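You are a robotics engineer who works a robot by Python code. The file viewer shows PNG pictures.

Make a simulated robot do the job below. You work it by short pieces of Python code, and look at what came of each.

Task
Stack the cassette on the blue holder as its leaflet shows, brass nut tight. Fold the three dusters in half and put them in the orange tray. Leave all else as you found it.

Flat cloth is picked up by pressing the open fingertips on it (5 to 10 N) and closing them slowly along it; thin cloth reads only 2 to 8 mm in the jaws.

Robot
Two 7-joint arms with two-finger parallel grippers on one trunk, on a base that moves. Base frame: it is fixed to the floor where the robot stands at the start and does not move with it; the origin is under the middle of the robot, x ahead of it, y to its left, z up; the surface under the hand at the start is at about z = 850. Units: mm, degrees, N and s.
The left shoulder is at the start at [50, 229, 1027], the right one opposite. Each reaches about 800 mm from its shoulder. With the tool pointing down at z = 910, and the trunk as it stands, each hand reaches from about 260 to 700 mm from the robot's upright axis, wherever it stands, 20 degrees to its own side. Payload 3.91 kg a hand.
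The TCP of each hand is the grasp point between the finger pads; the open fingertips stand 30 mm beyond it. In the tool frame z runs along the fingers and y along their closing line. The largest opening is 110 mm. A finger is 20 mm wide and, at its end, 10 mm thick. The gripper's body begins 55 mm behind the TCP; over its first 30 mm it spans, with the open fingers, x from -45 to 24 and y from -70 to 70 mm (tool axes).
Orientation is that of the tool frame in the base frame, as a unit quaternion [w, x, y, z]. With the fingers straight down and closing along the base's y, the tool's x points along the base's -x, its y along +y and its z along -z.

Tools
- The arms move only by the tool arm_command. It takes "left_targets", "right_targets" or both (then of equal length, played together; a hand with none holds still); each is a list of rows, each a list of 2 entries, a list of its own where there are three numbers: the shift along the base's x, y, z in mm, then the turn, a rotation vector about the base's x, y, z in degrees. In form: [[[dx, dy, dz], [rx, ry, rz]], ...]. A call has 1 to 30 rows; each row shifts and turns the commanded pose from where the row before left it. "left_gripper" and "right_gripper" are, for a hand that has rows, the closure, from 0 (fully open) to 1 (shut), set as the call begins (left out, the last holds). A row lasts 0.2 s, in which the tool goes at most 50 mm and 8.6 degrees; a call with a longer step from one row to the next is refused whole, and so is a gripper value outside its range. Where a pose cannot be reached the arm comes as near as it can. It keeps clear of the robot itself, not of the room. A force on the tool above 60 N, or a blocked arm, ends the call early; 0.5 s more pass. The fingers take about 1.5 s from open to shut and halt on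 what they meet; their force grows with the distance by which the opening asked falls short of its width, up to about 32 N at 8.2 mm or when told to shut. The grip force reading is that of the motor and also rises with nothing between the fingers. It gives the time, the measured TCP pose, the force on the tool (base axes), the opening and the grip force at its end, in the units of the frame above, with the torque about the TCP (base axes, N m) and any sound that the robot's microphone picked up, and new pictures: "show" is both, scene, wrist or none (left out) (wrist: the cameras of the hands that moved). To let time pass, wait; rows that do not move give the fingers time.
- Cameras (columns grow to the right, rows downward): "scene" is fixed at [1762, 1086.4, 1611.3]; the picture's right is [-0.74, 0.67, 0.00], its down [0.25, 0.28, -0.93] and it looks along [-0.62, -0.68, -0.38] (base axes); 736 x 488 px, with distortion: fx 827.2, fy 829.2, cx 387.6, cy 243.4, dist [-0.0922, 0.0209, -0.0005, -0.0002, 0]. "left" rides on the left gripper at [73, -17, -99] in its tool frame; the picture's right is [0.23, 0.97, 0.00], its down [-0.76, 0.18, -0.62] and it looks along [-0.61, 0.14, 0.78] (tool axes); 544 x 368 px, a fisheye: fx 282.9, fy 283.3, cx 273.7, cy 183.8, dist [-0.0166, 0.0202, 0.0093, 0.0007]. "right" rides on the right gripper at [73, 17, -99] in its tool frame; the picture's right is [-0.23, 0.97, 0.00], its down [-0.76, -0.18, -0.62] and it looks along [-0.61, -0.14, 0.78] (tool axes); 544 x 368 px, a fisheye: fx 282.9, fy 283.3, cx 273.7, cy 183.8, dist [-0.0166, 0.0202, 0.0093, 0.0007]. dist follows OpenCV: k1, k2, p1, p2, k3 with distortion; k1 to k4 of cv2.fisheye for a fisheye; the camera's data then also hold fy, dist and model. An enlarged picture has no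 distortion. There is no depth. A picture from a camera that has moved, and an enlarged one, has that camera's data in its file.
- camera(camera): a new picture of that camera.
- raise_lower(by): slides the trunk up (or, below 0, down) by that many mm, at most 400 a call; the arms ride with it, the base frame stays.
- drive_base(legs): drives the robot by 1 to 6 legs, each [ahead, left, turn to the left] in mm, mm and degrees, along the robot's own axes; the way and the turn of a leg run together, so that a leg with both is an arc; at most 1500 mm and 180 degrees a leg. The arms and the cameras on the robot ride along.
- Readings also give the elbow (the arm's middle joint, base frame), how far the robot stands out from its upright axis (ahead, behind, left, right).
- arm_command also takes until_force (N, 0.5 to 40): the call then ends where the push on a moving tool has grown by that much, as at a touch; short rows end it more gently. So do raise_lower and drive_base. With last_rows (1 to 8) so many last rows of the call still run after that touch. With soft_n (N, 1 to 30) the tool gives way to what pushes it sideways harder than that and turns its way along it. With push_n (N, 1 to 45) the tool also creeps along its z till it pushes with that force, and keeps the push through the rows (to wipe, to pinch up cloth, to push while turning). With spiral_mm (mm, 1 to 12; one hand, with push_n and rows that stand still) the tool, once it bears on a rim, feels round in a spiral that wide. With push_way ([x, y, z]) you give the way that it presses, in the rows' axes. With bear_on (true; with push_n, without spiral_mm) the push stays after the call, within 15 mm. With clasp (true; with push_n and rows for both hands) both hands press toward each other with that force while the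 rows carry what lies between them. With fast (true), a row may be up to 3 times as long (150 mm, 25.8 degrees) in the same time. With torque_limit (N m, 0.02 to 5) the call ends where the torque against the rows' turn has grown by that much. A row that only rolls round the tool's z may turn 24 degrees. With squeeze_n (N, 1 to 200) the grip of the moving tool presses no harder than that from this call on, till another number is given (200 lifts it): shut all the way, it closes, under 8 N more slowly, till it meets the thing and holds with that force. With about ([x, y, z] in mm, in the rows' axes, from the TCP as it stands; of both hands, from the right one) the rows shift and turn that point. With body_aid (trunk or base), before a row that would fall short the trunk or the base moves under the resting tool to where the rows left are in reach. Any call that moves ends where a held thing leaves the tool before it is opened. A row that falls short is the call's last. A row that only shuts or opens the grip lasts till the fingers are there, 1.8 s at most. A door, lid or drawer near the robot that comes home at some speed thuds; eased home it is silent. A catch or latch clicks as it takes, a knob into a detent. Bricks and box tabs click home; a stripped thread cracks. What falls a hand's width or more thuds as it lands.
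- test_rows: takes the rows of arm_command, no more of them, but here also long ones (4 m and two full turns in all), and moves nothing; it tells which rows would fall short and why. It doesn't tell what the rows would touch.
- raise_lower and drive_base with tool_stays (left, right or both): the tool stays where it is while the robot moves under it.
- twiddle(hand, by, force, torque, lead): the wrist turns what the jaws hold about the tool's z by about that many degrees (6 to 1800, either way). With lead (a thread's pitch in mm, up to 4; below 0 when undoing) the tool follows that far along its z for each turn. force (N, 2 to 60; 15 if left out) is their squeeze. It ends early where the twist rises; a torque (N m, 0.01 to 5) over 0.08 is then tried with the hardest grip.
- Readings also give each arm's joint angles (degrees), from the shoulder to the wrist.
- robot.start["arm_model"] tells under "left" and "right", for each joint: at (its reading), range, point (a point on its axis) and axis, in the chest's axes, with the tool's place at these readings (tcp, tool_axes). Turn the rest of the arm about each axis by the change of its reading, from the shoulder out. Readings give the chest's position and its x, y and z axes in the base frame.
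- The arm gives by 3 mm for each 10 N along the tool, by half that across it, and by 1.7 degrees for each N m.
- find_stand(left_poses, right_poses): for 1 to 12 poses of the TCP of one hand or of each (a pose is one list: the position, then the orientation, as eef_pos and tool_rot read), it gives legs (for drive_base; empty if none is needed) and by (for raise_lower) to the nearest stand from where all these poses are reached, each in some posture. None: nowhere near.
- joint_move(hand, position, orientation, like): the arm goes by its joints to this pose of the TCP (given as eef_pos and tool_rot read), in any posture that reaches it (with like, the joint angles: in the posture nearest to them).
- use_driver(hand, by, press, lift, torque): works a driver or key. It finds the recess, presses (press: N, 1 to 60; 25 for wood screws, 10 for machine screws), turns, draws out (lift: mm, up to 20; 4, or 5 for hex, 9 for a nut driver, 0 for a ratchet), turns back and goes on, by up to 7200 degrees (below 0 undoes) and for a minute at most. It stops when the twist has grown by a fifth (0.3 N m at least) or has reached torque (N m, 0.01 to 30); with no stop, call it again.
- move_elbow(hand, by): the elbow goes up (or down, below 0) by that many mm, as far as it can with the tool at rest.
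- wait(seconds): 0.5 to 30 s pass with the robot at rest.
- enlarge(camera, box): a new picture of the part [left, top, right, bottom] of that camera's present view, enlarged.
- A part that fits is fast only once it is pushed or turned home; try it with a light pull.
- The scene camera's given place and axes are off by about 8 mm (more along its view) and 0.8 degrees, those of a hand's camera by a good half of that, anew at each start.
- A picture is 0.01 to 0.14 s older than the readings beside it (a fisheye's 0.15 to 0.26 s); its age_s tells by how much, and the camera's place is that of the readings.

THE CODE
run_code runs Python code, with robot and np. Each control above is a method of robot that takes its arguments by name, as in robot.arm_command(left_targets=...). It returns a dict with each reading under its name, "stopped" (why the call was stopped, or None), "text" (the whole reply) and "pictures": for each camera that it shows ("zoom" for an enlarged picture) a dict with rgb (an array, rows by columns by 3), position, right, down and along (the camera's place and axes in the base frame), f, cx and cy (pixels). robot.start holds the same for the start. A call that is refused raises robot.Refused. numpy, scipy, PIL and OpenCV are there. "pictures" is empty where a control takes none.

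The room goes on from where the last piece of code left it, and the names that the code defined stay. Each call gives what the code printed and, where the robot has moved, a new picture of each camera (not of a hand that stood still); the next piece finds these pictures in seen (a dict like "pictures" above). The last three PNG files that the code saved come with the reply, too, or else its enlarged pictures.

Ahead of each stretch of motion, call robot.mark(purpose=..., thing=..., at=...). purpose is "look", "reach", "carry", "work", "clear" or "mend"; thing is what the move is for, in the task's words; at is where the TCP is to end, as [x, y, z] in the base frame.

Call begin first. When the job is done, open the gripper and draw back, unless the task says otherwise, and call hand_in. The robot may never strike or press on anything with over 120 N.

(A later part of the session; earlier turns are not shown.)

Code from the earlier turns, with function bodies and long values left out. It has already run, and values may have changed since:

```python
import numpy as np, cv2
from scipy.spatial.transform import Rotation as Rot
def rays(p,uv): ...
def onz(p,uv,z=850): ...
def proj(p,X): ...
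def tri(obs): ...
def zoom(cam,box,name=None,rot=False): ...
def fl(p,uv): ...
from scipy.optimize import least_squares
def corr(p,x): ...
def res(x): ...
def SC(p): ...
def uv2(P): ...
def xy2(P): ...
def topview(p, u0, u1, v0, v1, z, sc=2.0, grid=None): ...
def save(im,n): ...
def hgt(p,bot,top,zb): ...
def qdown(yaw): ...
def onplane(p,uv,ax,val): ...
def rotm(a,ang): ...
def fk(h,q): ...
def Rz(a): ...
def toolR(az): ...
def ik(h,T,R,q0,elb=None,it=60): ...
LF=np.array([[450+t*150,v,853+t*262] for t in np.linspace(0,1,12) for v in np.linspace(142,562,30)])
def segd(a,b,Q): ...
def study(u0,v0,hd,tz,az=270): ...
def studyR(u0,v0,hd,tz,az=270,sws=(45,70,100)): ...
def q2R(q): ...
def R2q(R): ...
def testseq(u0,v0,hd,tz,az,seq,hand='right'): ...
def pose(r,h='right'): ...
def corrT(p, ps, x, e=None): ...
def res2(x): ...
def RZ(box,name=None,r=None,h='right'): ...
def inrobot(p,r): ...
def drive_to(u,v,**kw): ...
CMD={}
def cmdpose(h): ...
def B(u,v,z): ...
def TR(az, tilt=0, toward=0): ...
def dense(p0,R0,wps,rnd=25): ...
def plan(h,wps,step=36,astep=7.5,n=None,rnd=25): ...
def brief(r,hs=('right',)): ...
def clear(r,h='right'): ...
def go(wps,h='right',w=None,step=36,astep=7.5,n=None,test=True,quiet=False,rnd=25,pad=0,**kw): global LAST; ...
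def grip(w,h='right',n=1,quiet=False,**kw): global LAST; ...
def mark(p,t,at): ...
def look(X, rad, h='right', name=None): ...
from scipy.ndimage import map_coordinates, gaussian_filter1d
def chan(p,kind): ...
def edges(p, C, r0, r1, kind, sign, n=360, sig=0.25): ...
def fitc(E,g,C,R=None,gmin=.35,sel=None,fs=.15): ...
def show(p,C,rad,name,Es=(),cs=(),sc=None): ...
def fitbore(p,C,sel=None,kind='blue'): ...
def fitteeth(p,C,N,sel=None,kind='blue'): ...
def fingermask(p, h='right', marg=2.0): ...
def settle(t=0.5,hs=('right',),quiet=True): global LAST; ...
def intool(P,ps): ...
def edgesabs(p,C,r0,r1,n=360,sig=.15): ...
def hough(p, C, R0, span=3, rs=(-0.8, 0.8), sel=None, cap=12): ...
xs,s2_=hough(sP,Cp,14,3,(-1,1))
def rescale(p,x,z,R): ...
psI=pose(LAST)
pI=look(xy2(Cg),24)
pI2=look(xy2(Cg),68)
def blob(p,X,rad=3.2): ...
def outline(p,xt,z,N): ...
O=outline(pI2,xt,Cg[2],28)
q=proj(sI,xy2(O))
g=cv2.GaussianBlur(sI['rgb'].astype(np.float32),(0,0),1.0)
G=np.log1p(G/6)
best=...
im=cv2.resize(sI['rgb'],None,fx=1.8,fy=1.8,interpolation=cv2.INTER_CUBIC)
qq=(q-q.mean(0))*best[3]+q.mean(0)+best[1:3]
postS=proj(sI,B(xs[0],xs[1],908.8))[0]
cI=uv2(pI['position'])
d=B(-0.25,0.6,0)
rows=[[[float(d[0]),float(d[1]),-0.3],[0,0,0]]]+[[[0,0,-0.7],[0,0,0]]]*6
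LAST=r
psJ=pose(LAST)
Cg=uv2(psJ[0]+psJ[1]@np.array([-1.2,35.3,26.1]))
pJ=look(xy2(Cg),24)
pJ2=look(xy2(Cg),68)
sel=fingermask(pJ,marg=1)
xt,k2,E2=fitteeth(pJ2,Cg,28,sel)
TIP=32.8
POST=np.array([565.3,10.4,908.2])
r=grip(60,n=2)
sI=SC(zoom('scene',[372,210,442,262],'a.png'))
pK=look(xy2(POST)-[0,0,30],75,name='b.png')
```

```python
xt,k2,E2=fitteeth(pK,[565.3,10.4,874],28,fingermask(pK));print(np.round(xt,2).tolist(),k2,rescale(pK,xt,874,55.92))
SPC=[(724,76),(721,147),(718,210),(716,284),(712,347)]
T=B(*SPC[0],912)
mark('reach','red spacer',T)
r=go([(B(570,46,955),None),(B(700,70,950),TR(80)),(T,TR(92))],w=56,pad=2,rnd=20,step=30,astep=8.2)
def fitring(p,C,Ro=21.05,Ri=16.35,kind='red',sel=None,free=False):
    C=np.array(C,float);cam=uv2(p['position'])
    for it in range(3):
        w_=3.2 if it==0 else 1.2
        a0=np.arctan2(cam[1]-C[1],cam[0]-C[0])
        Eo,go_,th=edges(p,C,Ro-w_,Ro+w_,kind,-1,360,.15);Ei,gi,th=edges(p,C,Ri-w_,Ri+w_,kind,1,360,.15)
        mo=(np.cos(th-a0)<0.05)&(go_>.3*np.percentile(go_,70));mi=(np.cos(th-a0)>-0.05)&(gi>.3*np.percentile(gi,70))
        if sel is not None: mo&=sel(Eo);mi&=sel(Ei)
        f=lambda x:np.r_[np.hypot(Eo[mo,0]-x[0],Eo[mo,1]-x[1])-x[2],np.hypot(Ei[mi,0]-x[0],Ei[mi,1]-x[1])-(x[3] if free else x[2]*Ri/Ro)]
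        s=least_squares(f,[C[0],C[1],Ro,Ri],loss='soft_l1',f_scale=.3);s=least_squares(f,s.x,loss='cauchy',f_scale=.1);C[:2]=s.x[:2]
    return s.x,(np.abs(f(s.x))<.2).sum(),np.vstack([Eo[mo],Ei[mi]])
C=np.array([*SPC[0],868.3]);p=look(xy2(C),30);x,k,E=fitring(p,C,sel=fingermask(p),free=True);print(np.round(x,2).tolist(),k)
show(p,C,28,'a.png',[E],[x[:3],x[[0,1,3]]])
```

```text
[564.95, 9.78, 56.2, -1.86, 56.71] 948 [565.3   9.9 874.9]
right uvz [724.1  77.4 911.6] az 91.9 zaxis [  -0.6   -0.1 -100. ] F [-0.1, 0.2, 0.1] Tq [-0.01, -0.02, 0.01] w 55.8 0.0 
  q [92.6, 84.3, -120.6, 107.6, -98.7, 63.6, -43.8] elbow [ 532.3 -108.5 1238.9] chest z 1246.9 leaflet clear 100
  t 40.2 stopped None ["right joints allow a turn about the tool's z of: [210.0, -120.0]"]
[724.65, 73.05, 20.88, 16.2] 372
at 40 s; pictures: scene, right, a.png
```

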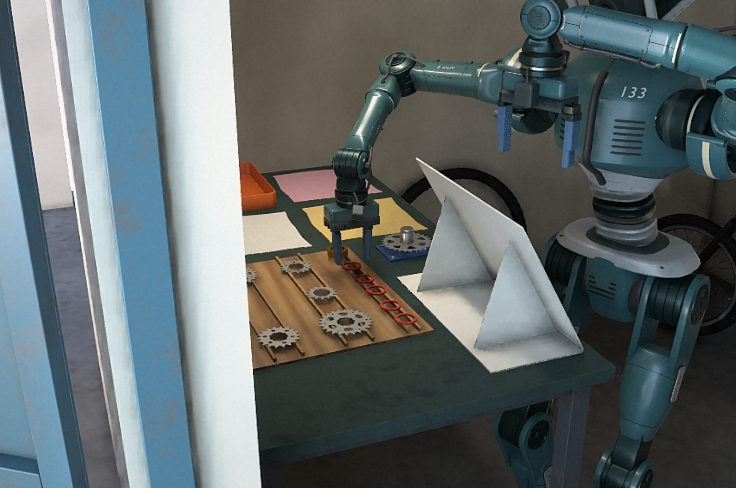

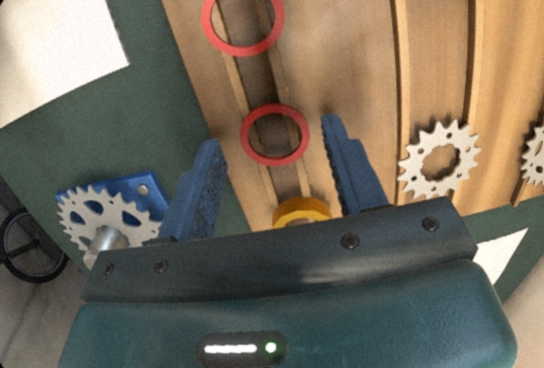

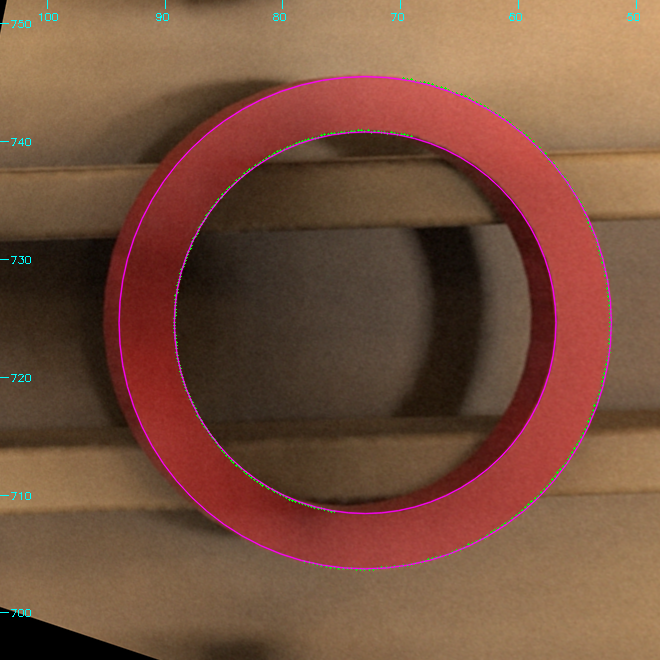

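```python
def measring(C,name=None):
    p=look(xy2(np.array(C,float)),30);x,k,E=fitring(p,C,21.0,16.3,sel=fingermask(p));X=rescale(p,x,C[2],21.0)
    if name: show(p,np.array(C,float),28,name,[E],[x[:3]])
    print('ring',np.round(X,2).tolist(),k);return X,k
X=rescale(p,x,868.3,21.0);print(X)
def pick(X,R,thick,prot,sq,lo,hi):
    T=xy2(np.array([X[0],X[1],X[2]-thick-prot]))-R@[0,0,TIP]
    r=go([(T-R[:,2]*7,R),(T,R)],step=10,rnd=5,quiet=True,until_force=6)
    if r is None: return False
    if r['stopped']: brief(r);return False
    r=grip(0,squeeze_n=sq,quiet=True);w=r['right_width'];print('grip',w,r['right_grip_force'],uv2(pose(r)[0]),r['right_force'])
    return lo<w<hi
if pick(X,TR(92),3.3,1.2,20,37,43):
    T=B(POST[0],POST[1],POST[2]+TIP+3);p0=cmdpose('right')[0]
    mark('carry','red spacer',B(POST[0],POST[1],909))
    r=go([(p0+[0,0,45],None),(B(640,35,955),TR(35)),(T+[0,0,8],TR(0)),(T,None)],step=30,astep=8.2,pad=2,rnd=20)
    Xs,k=measring([POST[0],POST[1],POST[2]+7.5],'a.png')
    pp=look(xy2(POST),26);show(pp,POST,24,'b.png',[],[[POST[0],POST[1],13.85]])
    zoom('scene',[372,205,442,255],'c.png')
```

```text
[724.6  72.6 867.5]
grip 41.1 18.6 [724.2  73.5 895.6] [-0.2, 0.0, 0.4]
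right uvz [565.1  10.7 944.4] az -0.2 zaxis [   0.1    0.4 -100. ] F [-0.1, -0.1, 0.2] Tq [0.02, -0.01, 0.0] w 41.1 18.9 
  q [94.4, 123.9, -119.5, 135.4, -110.6, 73.7, 38.1] elbow [ 327.3 -151.2 1224. ] chest z 1246.1 leaflet clear 130
  t 46.0 stopped None ["right joints allow a turn about the tool's z of: [150.0, -210.0]"]
ring [563.39, 11.26, 916.08] 288
at 46 s; pictures: scene, right, a.png, b.png, c.png
```

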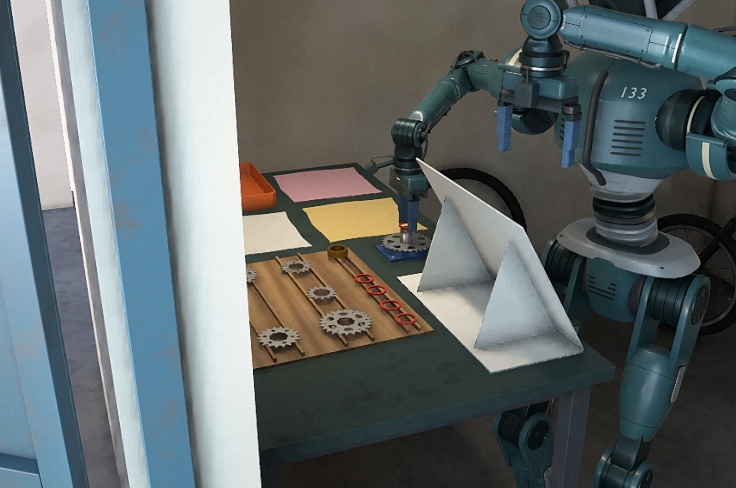

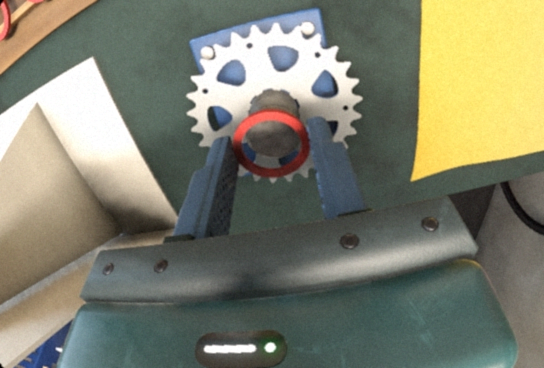

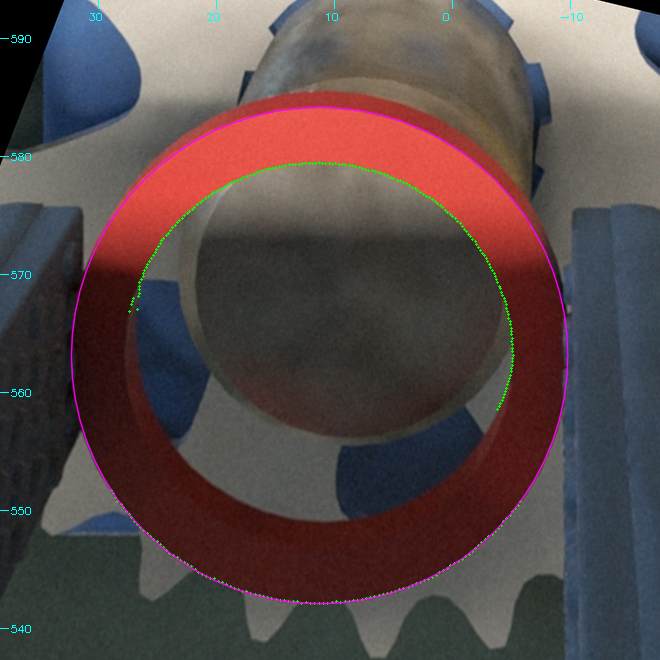

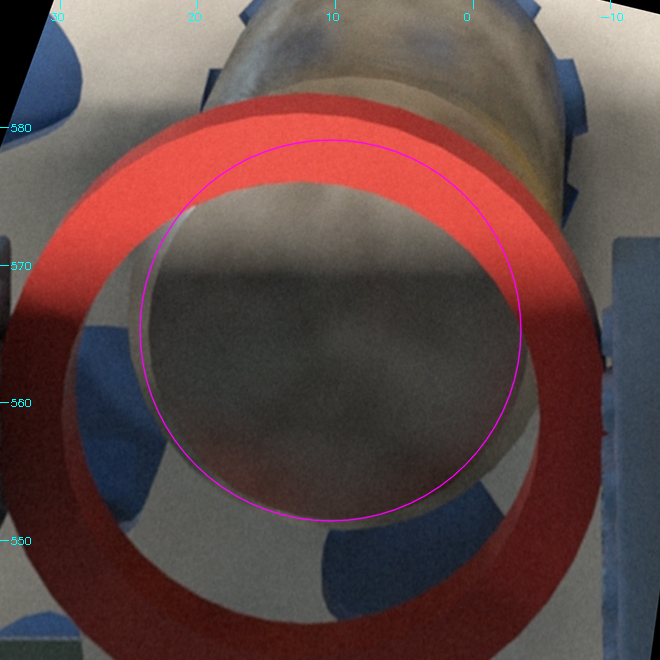

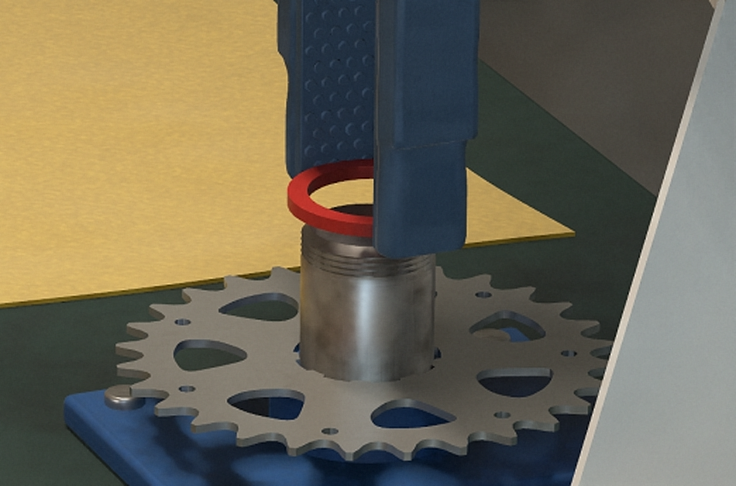

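```python
def measpost(held=None,name=None):
    # held: (centre, inner r, outer r) of the part in the hand, to mask what it hides
    pp=look(xy2(POST),26);fm=fingermask(pp,marg=1);cam=uv2(pp['position'])
    def sel(E):
        ok=fm(E)
        if held is not None:
            X,ri,ro=held
            for z in (X[2],X[2]-3.3):
                Q=cam+(E-cam)*((z-cam[2])/(E[:,2]-cam[2]))[:,None];rr=np.hypot(Q[:,0]-X[0],Q[:,1]-X[1]);ok&=(rr<ri-1.2)|(rr>ro+1.2)
        return ok
    x,s_=hough(pp,POST,13.75,1.4,(-.2,.2),sel,cap=6);print('post',np.round(x,2).tolist(),round(s_,2))
    if name: show(pp,POST,24,name,[],[x])
    return x
xp=measpost((Xs,16.3,21),'a.png')
def lower(X,xp,zend,force=5):
    p0=cmdpose('right')[0];d=B(xp[0]-X[0],xp[1]-X[1],0);a=p0+d+[0,0,-1.0];e=p0+d;e[2]=zend
    rows=[d*.6+[0,0,-.3],d*.4+[0,0,-.7],[0,0,-1.5],[0,0,-2],[0,0,-2],[0,0,-2.5]]
    rest=p0[2]-9-zend;n=max(1,int(np.ceil((rest-4)/5)))
    rows+=[[0,0,-(rest-4)/n]]*n+[[0,0,-1.6],[0,0,-1.3],[0,0,-1.1]] if rest>4 else [[0,0,-rest/3]]*3
    global LAST
    r=robot.arm_command(right_targets=[[[float(v) for v in x],[0,0,0]] for x in rows],until_force=force);LAST=r
    if r['stopped']: CMD.pop('right',None)
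    else: CMD['right']=(e,cmdpose('right')[1] if 'right' not in CMD else CMD['right'][1])
    brief(r);return r
print(np.hypot(xp[0]-565.4,xp[1]-9.9))
if np.hypot(xp[0]-565.4,xp[1]-9.9)<.6:
    r=lower(Xs,xp,874.9+TIP-0.3)
    zoom('scene',[372,210,442,260],'b.png')
```

```text
post [565.3, 9.76, 13.83] 2.6
0.1720465053408662
right uvz [567.    9.9 908.5] az -0.2 zaxis [   0.4    0.3 -100. ] F [-0.3, 0.1, 1.9] Tq [-0.02, 0.0, -0.01] w 41.1 18.2 
  q [94.9, 120.4, -127.8, 131.5, -115.4, 67.1, 40.1] elbow [ 345.1 -153.3 1222.2] chest z 1246.3 leaflet clear 124
  t 49.2 stopped None ["right joints allow a turn about the tool's z of: [150.0, -220.0]"]
at 49 s; pictures: scene, right, a.png, b.png
```

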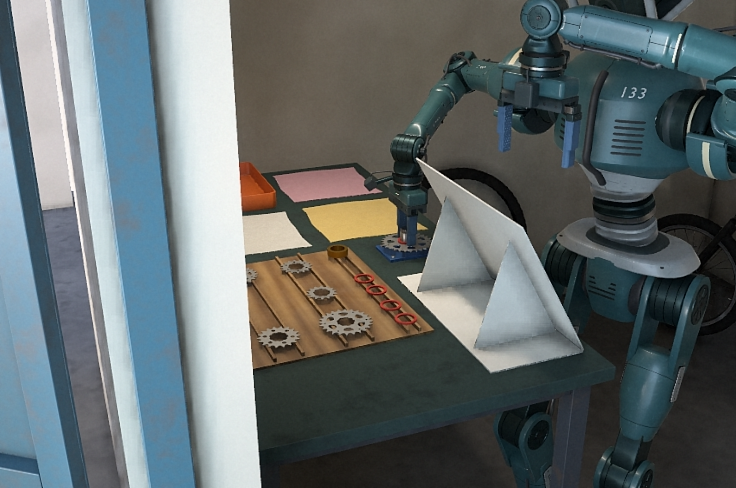

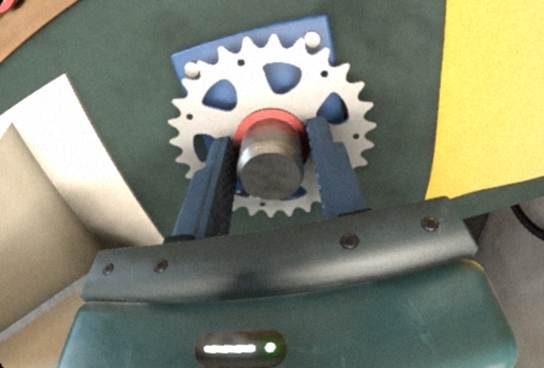

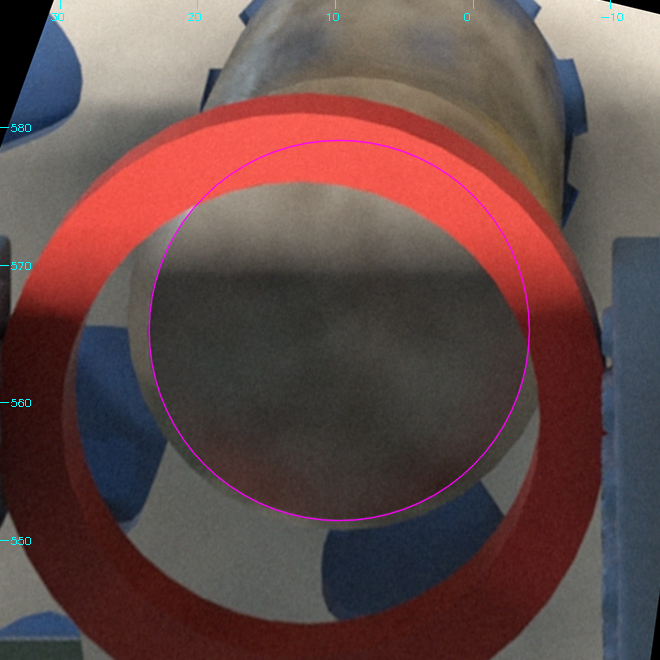

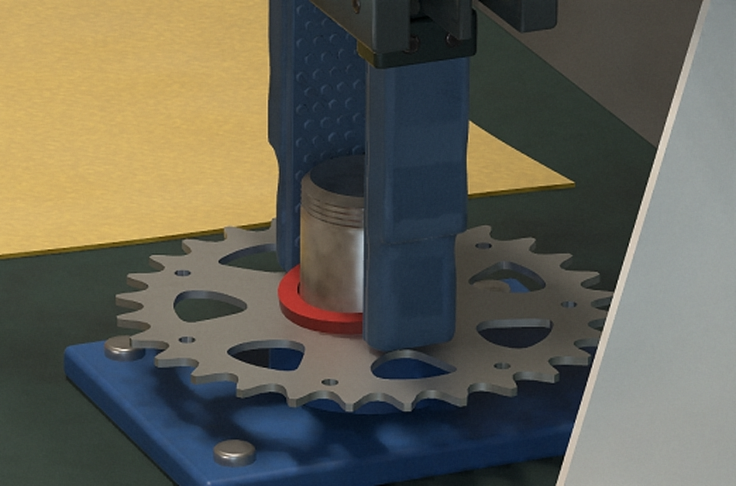

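```python
POST=np.array([565.3,9.8,908.2])
def predclear(T,R,h='right'):
    A=np.array(LAST['chest axes']);c=np.array(LAST['chest position']);out=[]
    Tc=A.T@(T-c);Rc=A.T@R;w=Tc-Rc[:,2]*190;sh=np.array([50,-229,0]);d=w-sh;left=np.cross([0,0,1],d);left/=np.linalg.norm(left);up=np.cross(d,left);up/=np.linalg.norm(up)
    for sw in (55,70,85):
        elb=(w+sh)/2+np.sqrt(max(305**2-d@d/4,900))*(np.cos(np.radians(sw))*up-np.sin(np.radians(sw))*left)
        q,e,P=ik(h,Tc,Rc,[90,35,-110,70,-80,70,20],elb,50);W=uv2(P@A.T+c)
        out.append((sw,round(e),round(min(segd(W[1],W[3],LF)-60,segd(W[3],W[5],LF)-48))))
    print('dist %.0f'%np.linalg.norm(d),out,np.round(q))
for n,P,R in [('24',(823,315,896),TR(2)),('21',(968,41,896),TR(2,12)),('18',(957,326,896),TR(2,12)),('sp5',(712,347,896),TR(92)),('sp4',(716,284,896),TR(92))]:
    print(n,end=' ');predclear(B(*P),R)
def release(w,thing):
    p0=cmdpose('right')[0];mark('clear',thing,p0+[0,0,45])
    return grip(w,quiet=True)
release(54,'red spacer')
p0=cmdpose('right')[0];T=B(823,314,912)
mark('reach','24-tooth sprocket',T)
r=go([(p0+[0,0,48],None),(B(735,60,958),None),(B(815,290,945),TR(2)),(T,None)],w=110,pad=2,rnd=30,step=36)
SCL=55.92/56.71
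def measspr(C,N,name=None,Rm=None):
    C=np.array(C,float);Rp=6.35/np.sin(np.pi/N);p=look(xy2(C),Rp+10);sel=fingermask(p)
    p2=look(xy2(C),24);xb,kb,Eb=fitbore(p2,C,sel);Xb=rescale(p2,xb,C[2],16.25)
    xt,kt,Et=fitteeth(p,[xb[0],xb[1],C[2]],N,sel);Xt=rescale(p,xt,C[2],Rm or Rp-0.79)
    print('bore',np.round(Xb,2).tolist(),kb,'teeth',np.round(Xt,2).tolist(),kt,'phase %.1f'%xt[3],'Rmean by bore %.2f (Rp %.2f)'%(xt[2]*16.25/xb[2],Rp))
    if name: show(p,C,Rp+10,name,[Eb[::2],Et[::2]])
    return Xb,Xt,xt[3]
Xb,Xt,ph=measspr([823,314,867],24,'a.png')
zoom('scene',[372,210,442,260],'b.png')
```

```text
24 dist 529 [(55, 0, 74), (70, 0, 50), (85, 0, 25)] [ 76.  30. -97.  68. -96.  73.  54.]
21 dist 611 [(55, 0, 23), (70, 0, 23), (85, 0, 22)] [ 74.  32. -98.  12. -76.  61.  -6.]
18 dist 619 [(55, 24, -11), (70, 83, -16), (85, 124, -18)] [  73.   -5. -102.    4.  -80.   64.   12.]
sp5 dist 446 [(55, 0, 52), (70, 0, 45), (85, 0, 26)] [  77.   34. -101.   94. -103.   72.  -12.]
sp4 dist 425 [(55, 0, 52), (70, 0, 41), (85, 0, 21)] [  75.   45.  -99.  100. -105.   72.  -17.]
right uvz [822.2 314.7 911.6] az 2.1 zaxis [   0.4    0.3 -100. ] F [-0.3, -0.3, 0.2] Tq [0.04, -0.04, 0.0] w 109.8 0.1 
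  q [88.0, 38.8, -114.8, 77.3, -85.6, 64.1, 58.5] elbow [ 671.3   87.9 1230. ] chest z 1247.4 leaflet clear 78
  t 53.6 stopped None ["right joints allow a turn about the tool's z of: [110.0, -230.0]"]
bore [821.34, 313.51, 867.55] 591 teeth [821.29, 313.61, 867.19] 1167 phase -2.8 Rmean by bore 47.74 (Rp 48.65)
at 54 s; pictures: scene, right, a.png, b.png
```

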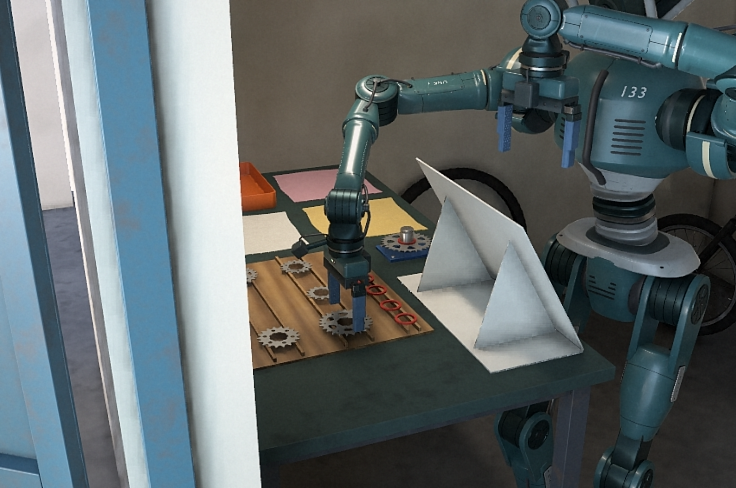

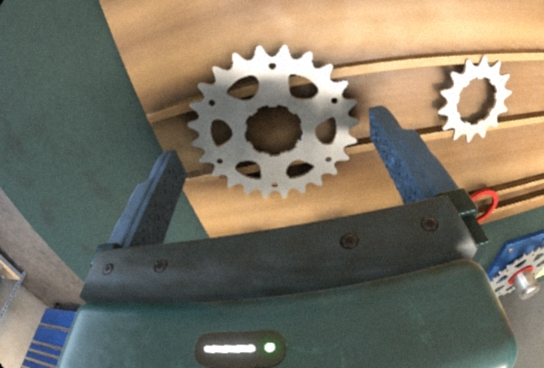

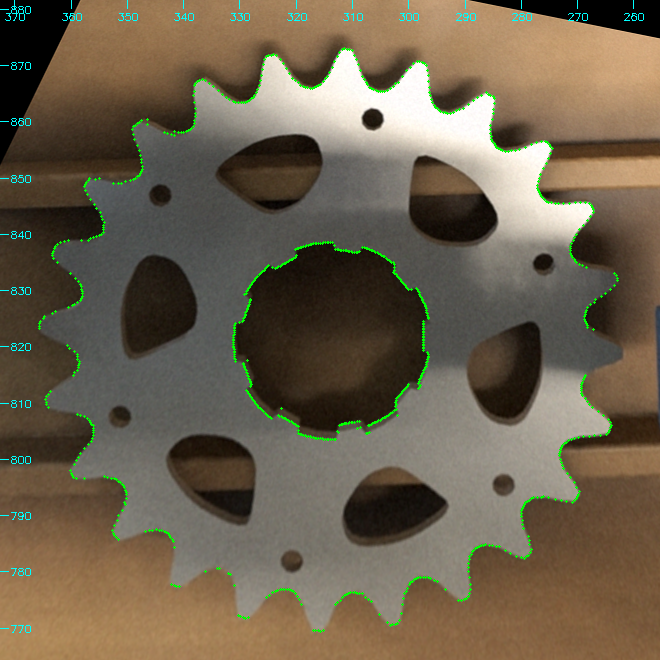

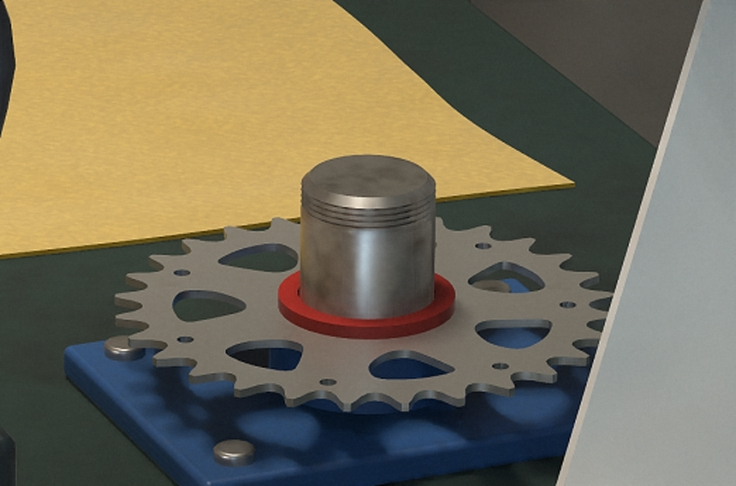

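```python
GC=np.array([-1.0,-0.5,TIP])
def pick(X,R,thick,prot,sq,lo,hi,thing):
    T=xy2(np.array([X[0],X[1],X[2]-thick-prot]))-R@GC
    mark('reach',thing,T)
    r=go([(T+[0,0,8],R),(T,R)],step=8,rnd=4,quiet=True,until_force=6)
    if r is None: return False
    if r['stopped']: brief(r);return False
    r=grip(0,squeeze_n=sq,quiet=True);w=r['right_width'];print('grip',w,r['right_grip_force'],uv2(pose(r)[0]),'aim',uv2(T),r['right_force'])
    return lo<w<hi
def hoverT(R,gap=3): return B(POST[0],POST[1],POST[2]+gap)-R@GC
if pick(Xt,TR(4.7),2.2,2.4,32,97,106,'24-tooth sprocket'):
    T=hoverT(TR(0));p0=cmdpose('right')[0]
    mark('carry','24-tooth sprocket',B(POST[0],POST[1],909))
    r=go([(p0+[0,0,45],None),(B(745,70,955),TR(0)),(T+[0,0,10],None),(T,None)],step=32,pad=2,rnd=30)
    Xb,Xt,ph=measspr([POST[0],POST[1],POST[2]+7.6],24,'a.png')
    xp=measpost((Xb,16.2,55),'b.png')
    zoom('scene',[372,205,442,255],'c.png')
```

```text
grip 98.8 31.6 [822.5 314.  895.2] aim [822.3 313.2 895.4] [-0.1, -0.3, 0.1]
right uvz [566.   10.  944.3] az 0.3 zaxis [   0.4    0.3 -100. ] F [0.0, -0.2, -0.4] Tq [0.02, -0.01, -0.01] w 98.8 31.5 
  q [95.4, 124.1, -120.4, 135.2, -111.1, 74.1, 37.4] elbow [ 326.6 -151.5 1221.9] chest z 1247.3 leaflet clear 130
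  t 59.7 stopped None ["right joints allow a turn about the tool's z of: [150.0, -210.0]"]
bore [565.33, 10.32, 916.7] 369 teeth [565.23, 10.4, 916.54] 602 phase -7.1 Rmean by bore 47.80 (Rp 48.65)
post [565.54, 10.52, 13.87] 2.01
at 60 s; pictures: scene, right, a.png, b.png, c.png
```

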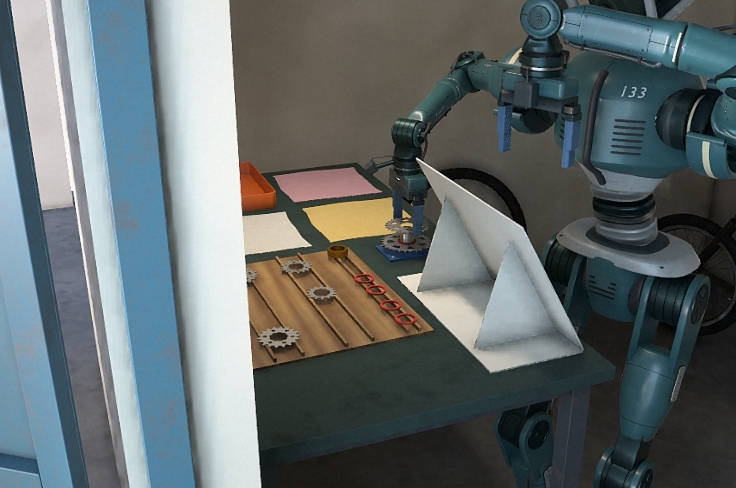

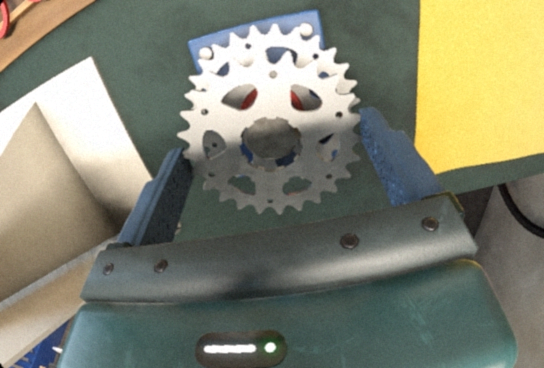

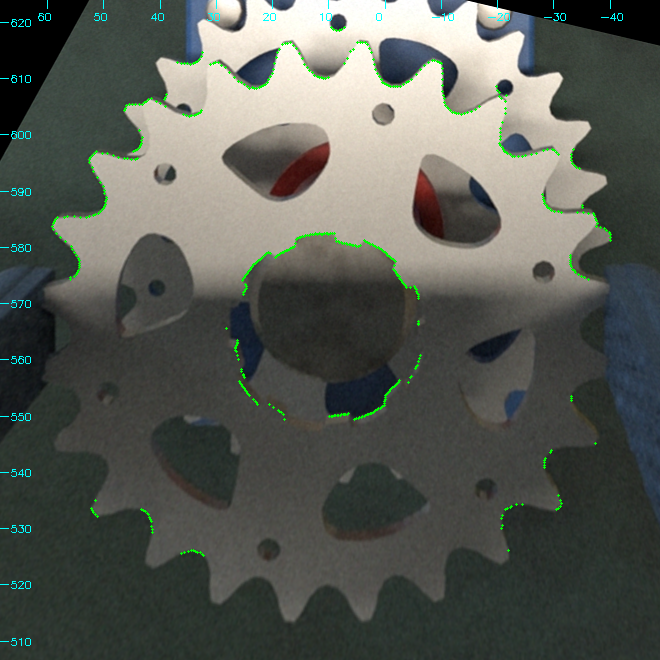

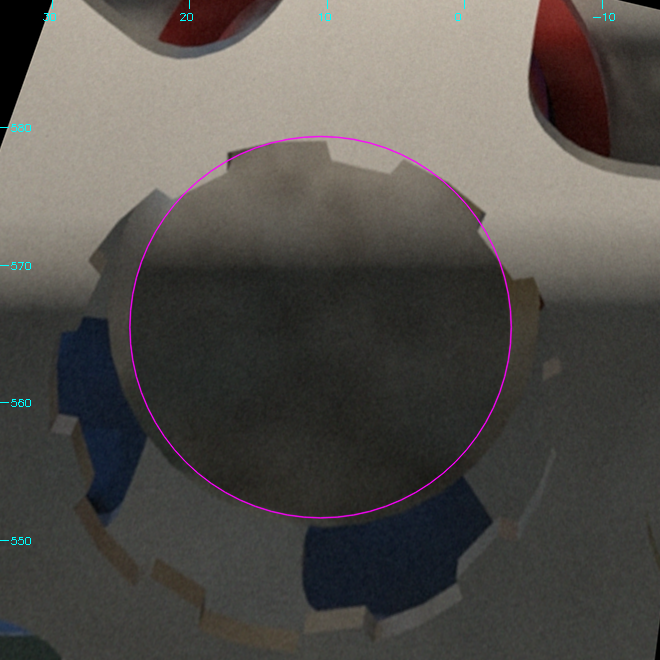

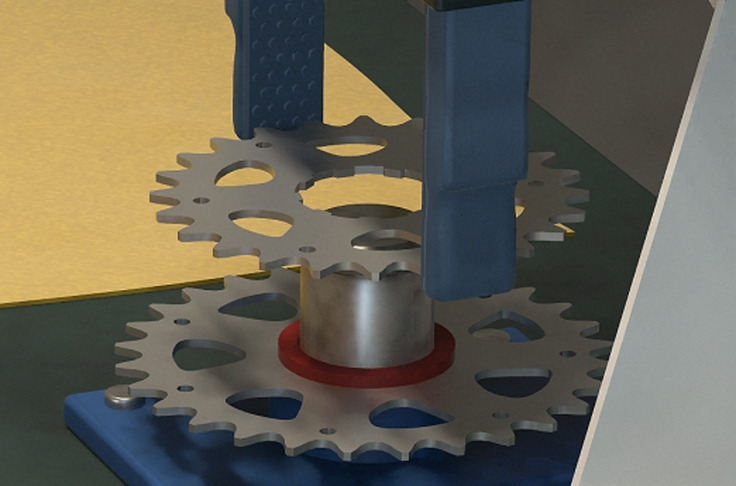

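```python
r=lower([565.1,10.35],xp,907.6)
zoom('scene',[372,210,442,260],'b.png')
```

```text
right uvz [566.7   9.9 908. ] az 0.2 zaxis [   0.4    0.3 -100. ] F [-0.5, 0.0, 1.5] Tq [-0.04, -0.02, -0.01] w 98.8 32.4 
  q [95.9, 120.7, -128.6, 131.5, -115.9, 67.5, 39.7] elbow [ 344.  -152.4 1219.8] chest z 1246.9 leaflet clear 124
  t 62.8 stopped None ["right joints allow a turn about the tool's z of: [150.0, -220.0]"]
at 63 s; pictures: scene, right, b.png
```

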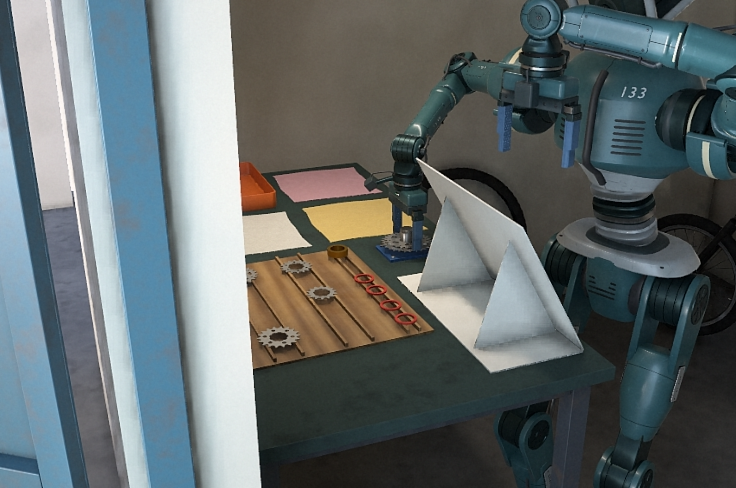

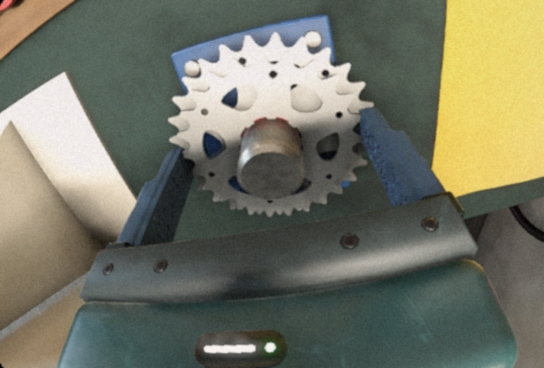

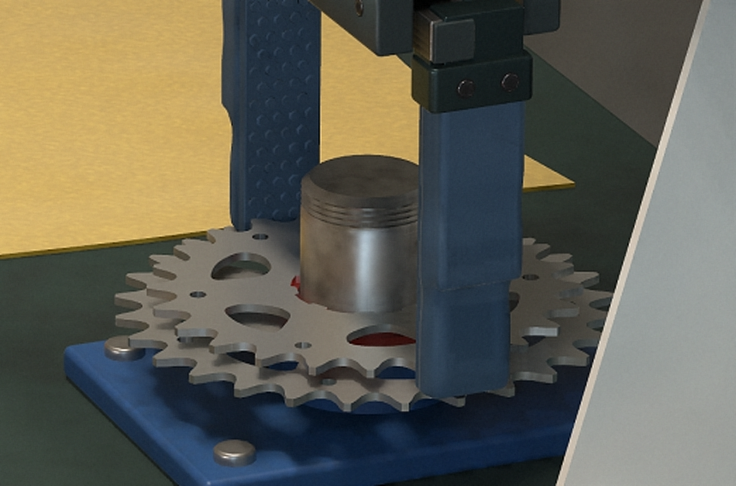

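```python
def pick(X,R,thick,prot,sq,lo,hi,thing,w=None):
    T=xy2(np.array([X[0],X[1],X[2]-thick-prot]))-R@GC
    mark('reach',thing,T)
    r=go([(T+[0,0,8],R),(T,R)],step=8,rnd=4,quiet=True,until_force=6,w=w)
    if r is None: return False
    if r['stopped']: brief(r);return False
    r=grip(0,squeeze_n=sq,quiet=True);w=r['right_width'];print('grip',w,r['right_grip_force'],uv2(pose(r)[0]),'aim',uv2(T),r['right_force'])
    return lo<w<hi
def to_spacer(i,w=None):
    u,v=SPC[i];p0=cmdpose('right')[0];T=B(u,v-2,912);mark('reach','red spacer',T)
    top=p0.copy();top[2]=956
    r=go([(top,None),(B(715,45,956),TR(45)),(B(u+4,v-12,940),TR(88)),(T,TR(92))],w=w,pad=2,rnd=25,step=32,astep=8.2)
    return measring([u,v-3,867.5],'a.png')
def spacer_to_post():
    T=hoverT(TR(0));p0=cmdpose('right')[0];u,v,_=uv2(p0)
    mark('carry','red spacer',B(POST[0],POST[1],912))
    r=go([(B(u+3,v-3,935),None),(B(715,50,955),TR(50)),(T+[0,0,9],TR(0)),(T,None)],step=32,astep=8.2,pad=2,rnd=25)
    Xs,k=measring([POST[0],POST[1],POST[2]+7.5],'b.png');xp=measpost((Xs,16.3,21),'c.png');return Xs,k,xp
release(110,'24-tooth sprocket')
X,k=to_spacer(1)
zoom('scene',[372,210,442,260],'b.png')
```

```text
right uvz [720.9 146.1 911.6] az 91.9 zaxis [   0.2    0.3 -100. ] F [-0.1, -0.4, 0.3] Tq [0.05, -0.02, 0.0] w 109.8 0.1 
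  q [92.5, 74.6, -121.2, 110.5, -100.2, 62.7, -30.9] elbow [ 574.1  -77.5 1242.2] chest z 1247.6 leaflet clear 56
  t 66.9 stopped None ["right joints allow a turn about the tool's z of: [200.0, -140.0]"]
ring [722.53, 144.43, 867.2] 372
at 67 s; pictures: scene, right, a.png, b.png
```

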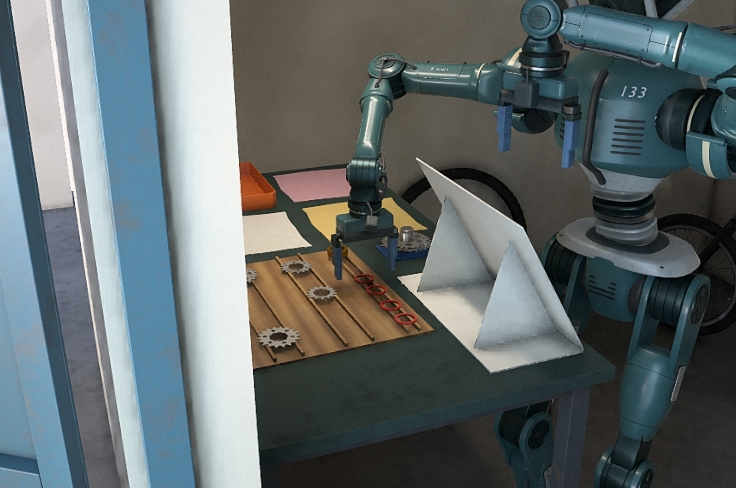

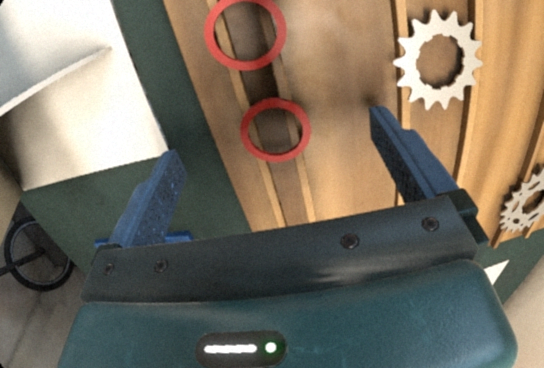

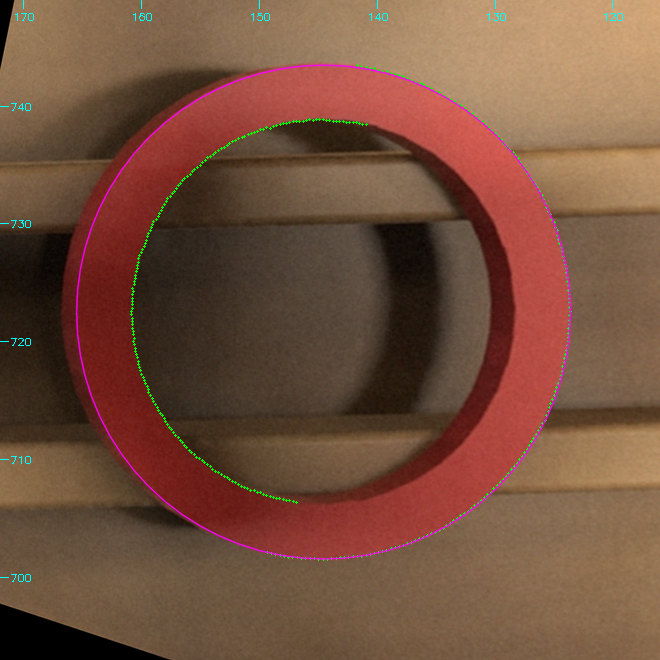

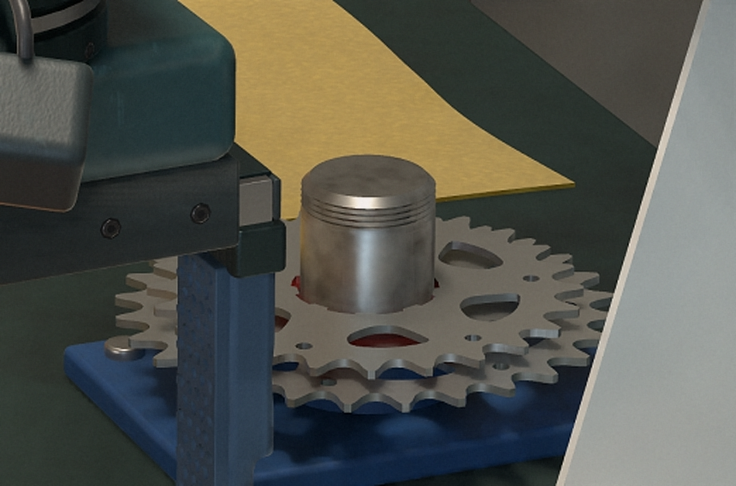

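```python
def okfit(X,k,xp,kmin=180): return k>kmin and np.hypot(X[0]-xp[0],X[1]-xp[1])<3.5 and np.hypot(xp[0]-POST[0],xp[1]-POST[1])<1.3 and abs(X[2]-916)<2.5
if pick(X,TR(92),3.3,1.2,20,37,43,'red spacer',w=54):
    Xs,k,xp=spacer_to_post()
    if okfit(Xs,k,xp):
        r=lower(Xs,xp,908.3+5.5-0.6)
        zoom('scene',[372,210,442,260],'a.png')
```

```text
grip 41.1 18.7 [723.  145.9 895.4] aim [723.  145.4 895.5] [-0.1, 0.0, 0.1]
right uvz [565.7  10.5 943.9] az 0.2 zaxis [   0.4    0.1 -100. ] F [0.0, -0.4, 0.3] Tq [0.05, 0.0, 0.0] w 41.1 18.6 
  q [95.7, 124.2, -120.6, 135.3, -111.3, 74.4, 37.7] elbow [ 326.4 -151.7 1220.9] chest z 1246.6 leaflet clear 130
  t 72.6 stopped None ["right joints allow a turn about the tool's z of: [150.0, -210.0]"]
ring [563.88, 10.79, 915.5] 285
post [565.54, 10.28, 13.83] 2.7
right uvz [567.4  10.  913.6] az 0.2 zaxis [   0.4    0.1 -100. ] F [-0.5, -0.6, 0.6] Tq [0.08, -0.07, 0.0] w 41.1 18.3 
  q [96.1, 121.2, -127.3, 132.1, -115.2, 68.9, 39.3] elbow [ 341.5 -152.4 1218. ] chest z 1245.9 leaflet clear 124
  t 75.4 stopped None ["right joints allow a turn about the tool's z of: [150.0, -220.0]"]
at 75 s; pictures: scene, right, b.png, c.png, a.png
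```

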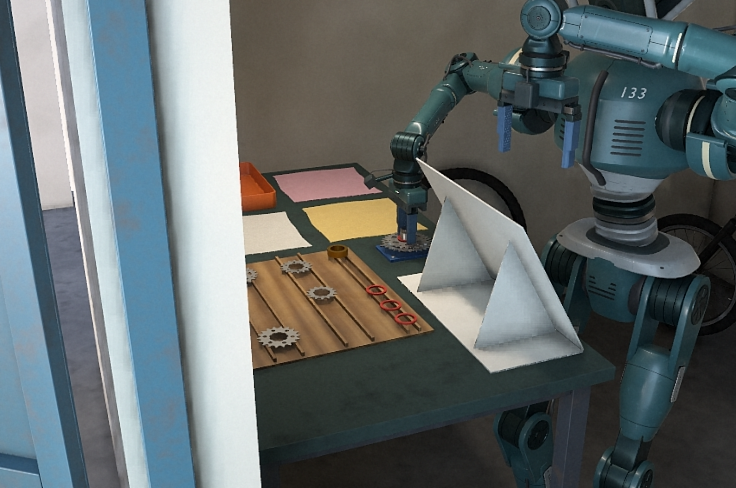

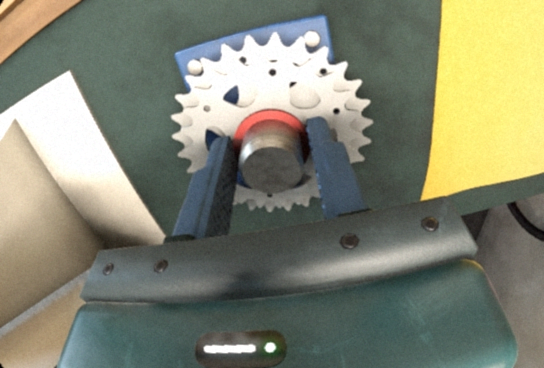

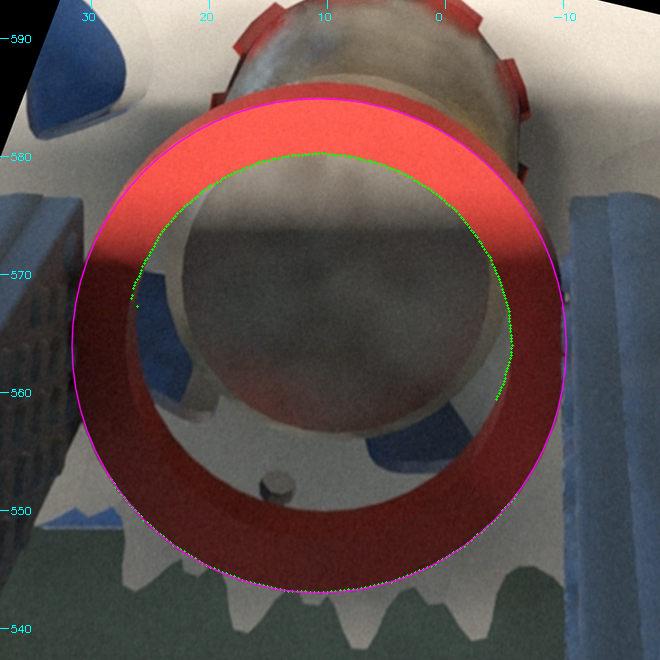

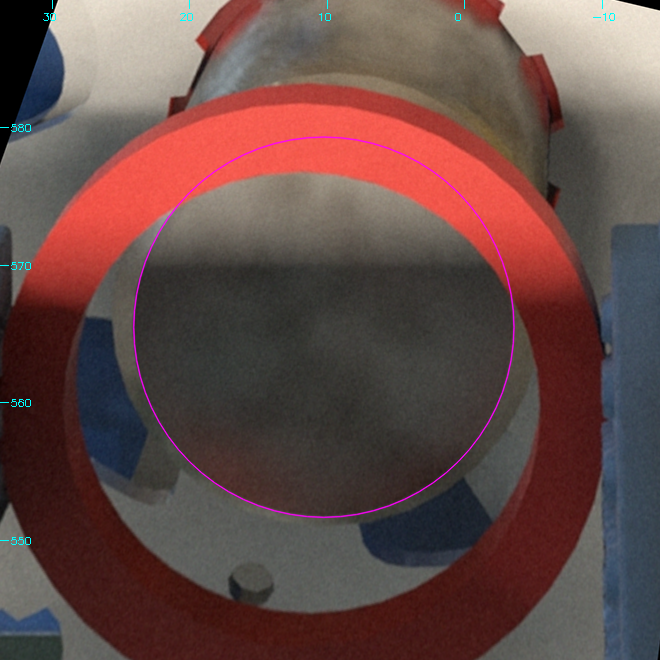

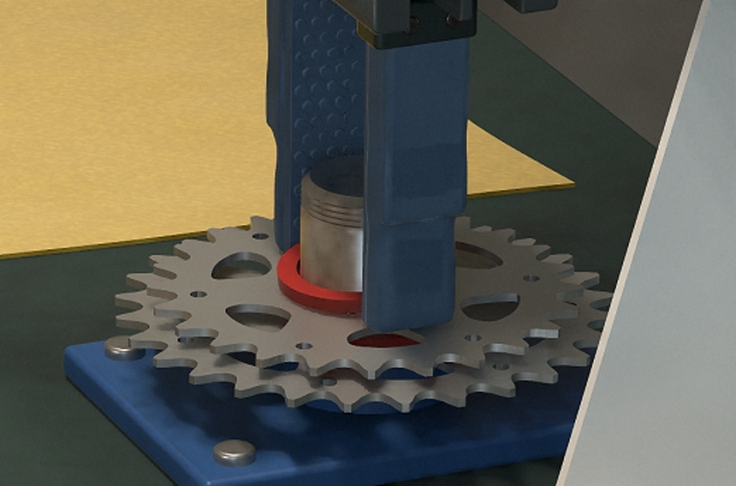

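```python
def clear(r,h='right'):
    _,_,P,_=fk(h,r[h+'_joint angles']);W=uv2(P@np.array(r['chest axes'])+r['chest position'])
    return min(segd(W[1],W[3],LF)-60,segd(W[3],W[5],LF)-48)
def predclear(T,R,h='right'):
    A=np.array(LAST['chest axes']).T;c=np.array(LAST['chest position']);out=[]
    Tc=A.T@(T-c);Rc=A.T@R;w=Tc-Rc[:,2]*190;sh=np.array([50,-229,0]);d=w-sh;left=np.cross([0,0,1],d);left/=np.linalg.norm(left);up=np.cross(d,left);up/=np.linalg.norm(up)
    for sw in (55,70,85):
        elb=(w+sh)/2+np.sqrt(max(305**2-d@d/4,900))*(np.cos(np.radians(sw))*up-np.sin(np.radians(sw))*left)
        q,e,P=ik(h,Tc,Rc,[90,35,-110,70,-80,70,20],elb,50);W=uv2(P@A.T+c)
        out.append((sw,round(e),round(min(segd(W[1],W[3],LF)-60,segd(W[3],W[5],LF)-48))))
    print('dist %.0f'%np.linalg.norm(d),out,np.round(q))
_,_,P,_=fk('right',LAST['right_joint angles']);print(P[3]@np.array(LAST['chest axes'])+LAST['chest position'],LAST['right_elbow'])
for n,P,R in [('21/10',(962,41,896),TR(0,10)),('21/14',(960,41,896),TR(0,14)),('18/12',(950,326,896),TR(10,12,10)),('18/16',(948,326,896),TR(10,16,10)),('sp5',(712,347,896),TR(92)),('sp4',(716,284,896),TR(92)),('sp3',(718,210,896),TR(92))]:
    print(n,end=' ');predclear(B(*P),R)
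    p0,R0=cmdpose('right');mid=B(760,60,956)
    print('    ',robot.test_rows(right_targets=[[[0,0,45],[0,0,0]],[list(mid-p0-[0,0,45]),[0,0,0]],[list(B(*P)-mid),list(np.degrees(Rot.from_matrix(R@R0.T).as_rotvec()))]])['text'])
pl=corr(zoom('left',[0,40,130,160],'a.png'),np.zeros(6))
```

```text
[ 268.8 -260.1 1218.2] [268.8, -260.0, 1218.0]
21/10 dist 595 [(55, 0, 64), (70, 0, 60), (85, 0, 54)] [ 69.  50. -84.  34. -90.  63.   7.]
     every row is in reach
21/14 dist 581 [(55, 0, 81), (70, 0, 76), (85, 0, 69)] [ 66.  54. -82.  44. -95.  59.  13.]
     every row is in reach
18/12 dist 590 [(55, 0, 41), (70, 0, 26), (85, 0, 10)] [ 75.  25. -94.  38. -97.  62.  29.]
     every row is in reach
18/16 dist 577 [(55, 0, 49), (70, 0, 31), (85, 0, 10)] [  75.   28.  -94.   46. -102.   59.   36.]
     every row is in reach
sp5 dist 424 [(55, 0, 57), (70, 0, 52), (85, 0, 36)] [  75.   43. -100.  100. -105.   73.   -9.]
     every row is in reach
sp4 dist 403 [(55, 0, 57), (70, 0, 47), (85, 0, 28)] [  72.   54.  -97.  105. -107.   73.  -15.]
     every row is in reach
sp3 dist 388 [(55, 0, 50), (70, 0, 39), (85, 0, 29)] [  63.   66.  -88.  109. -108.   73.  -24.]
     every row is in reach
at 75 s; pictures: scene, a.png
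```

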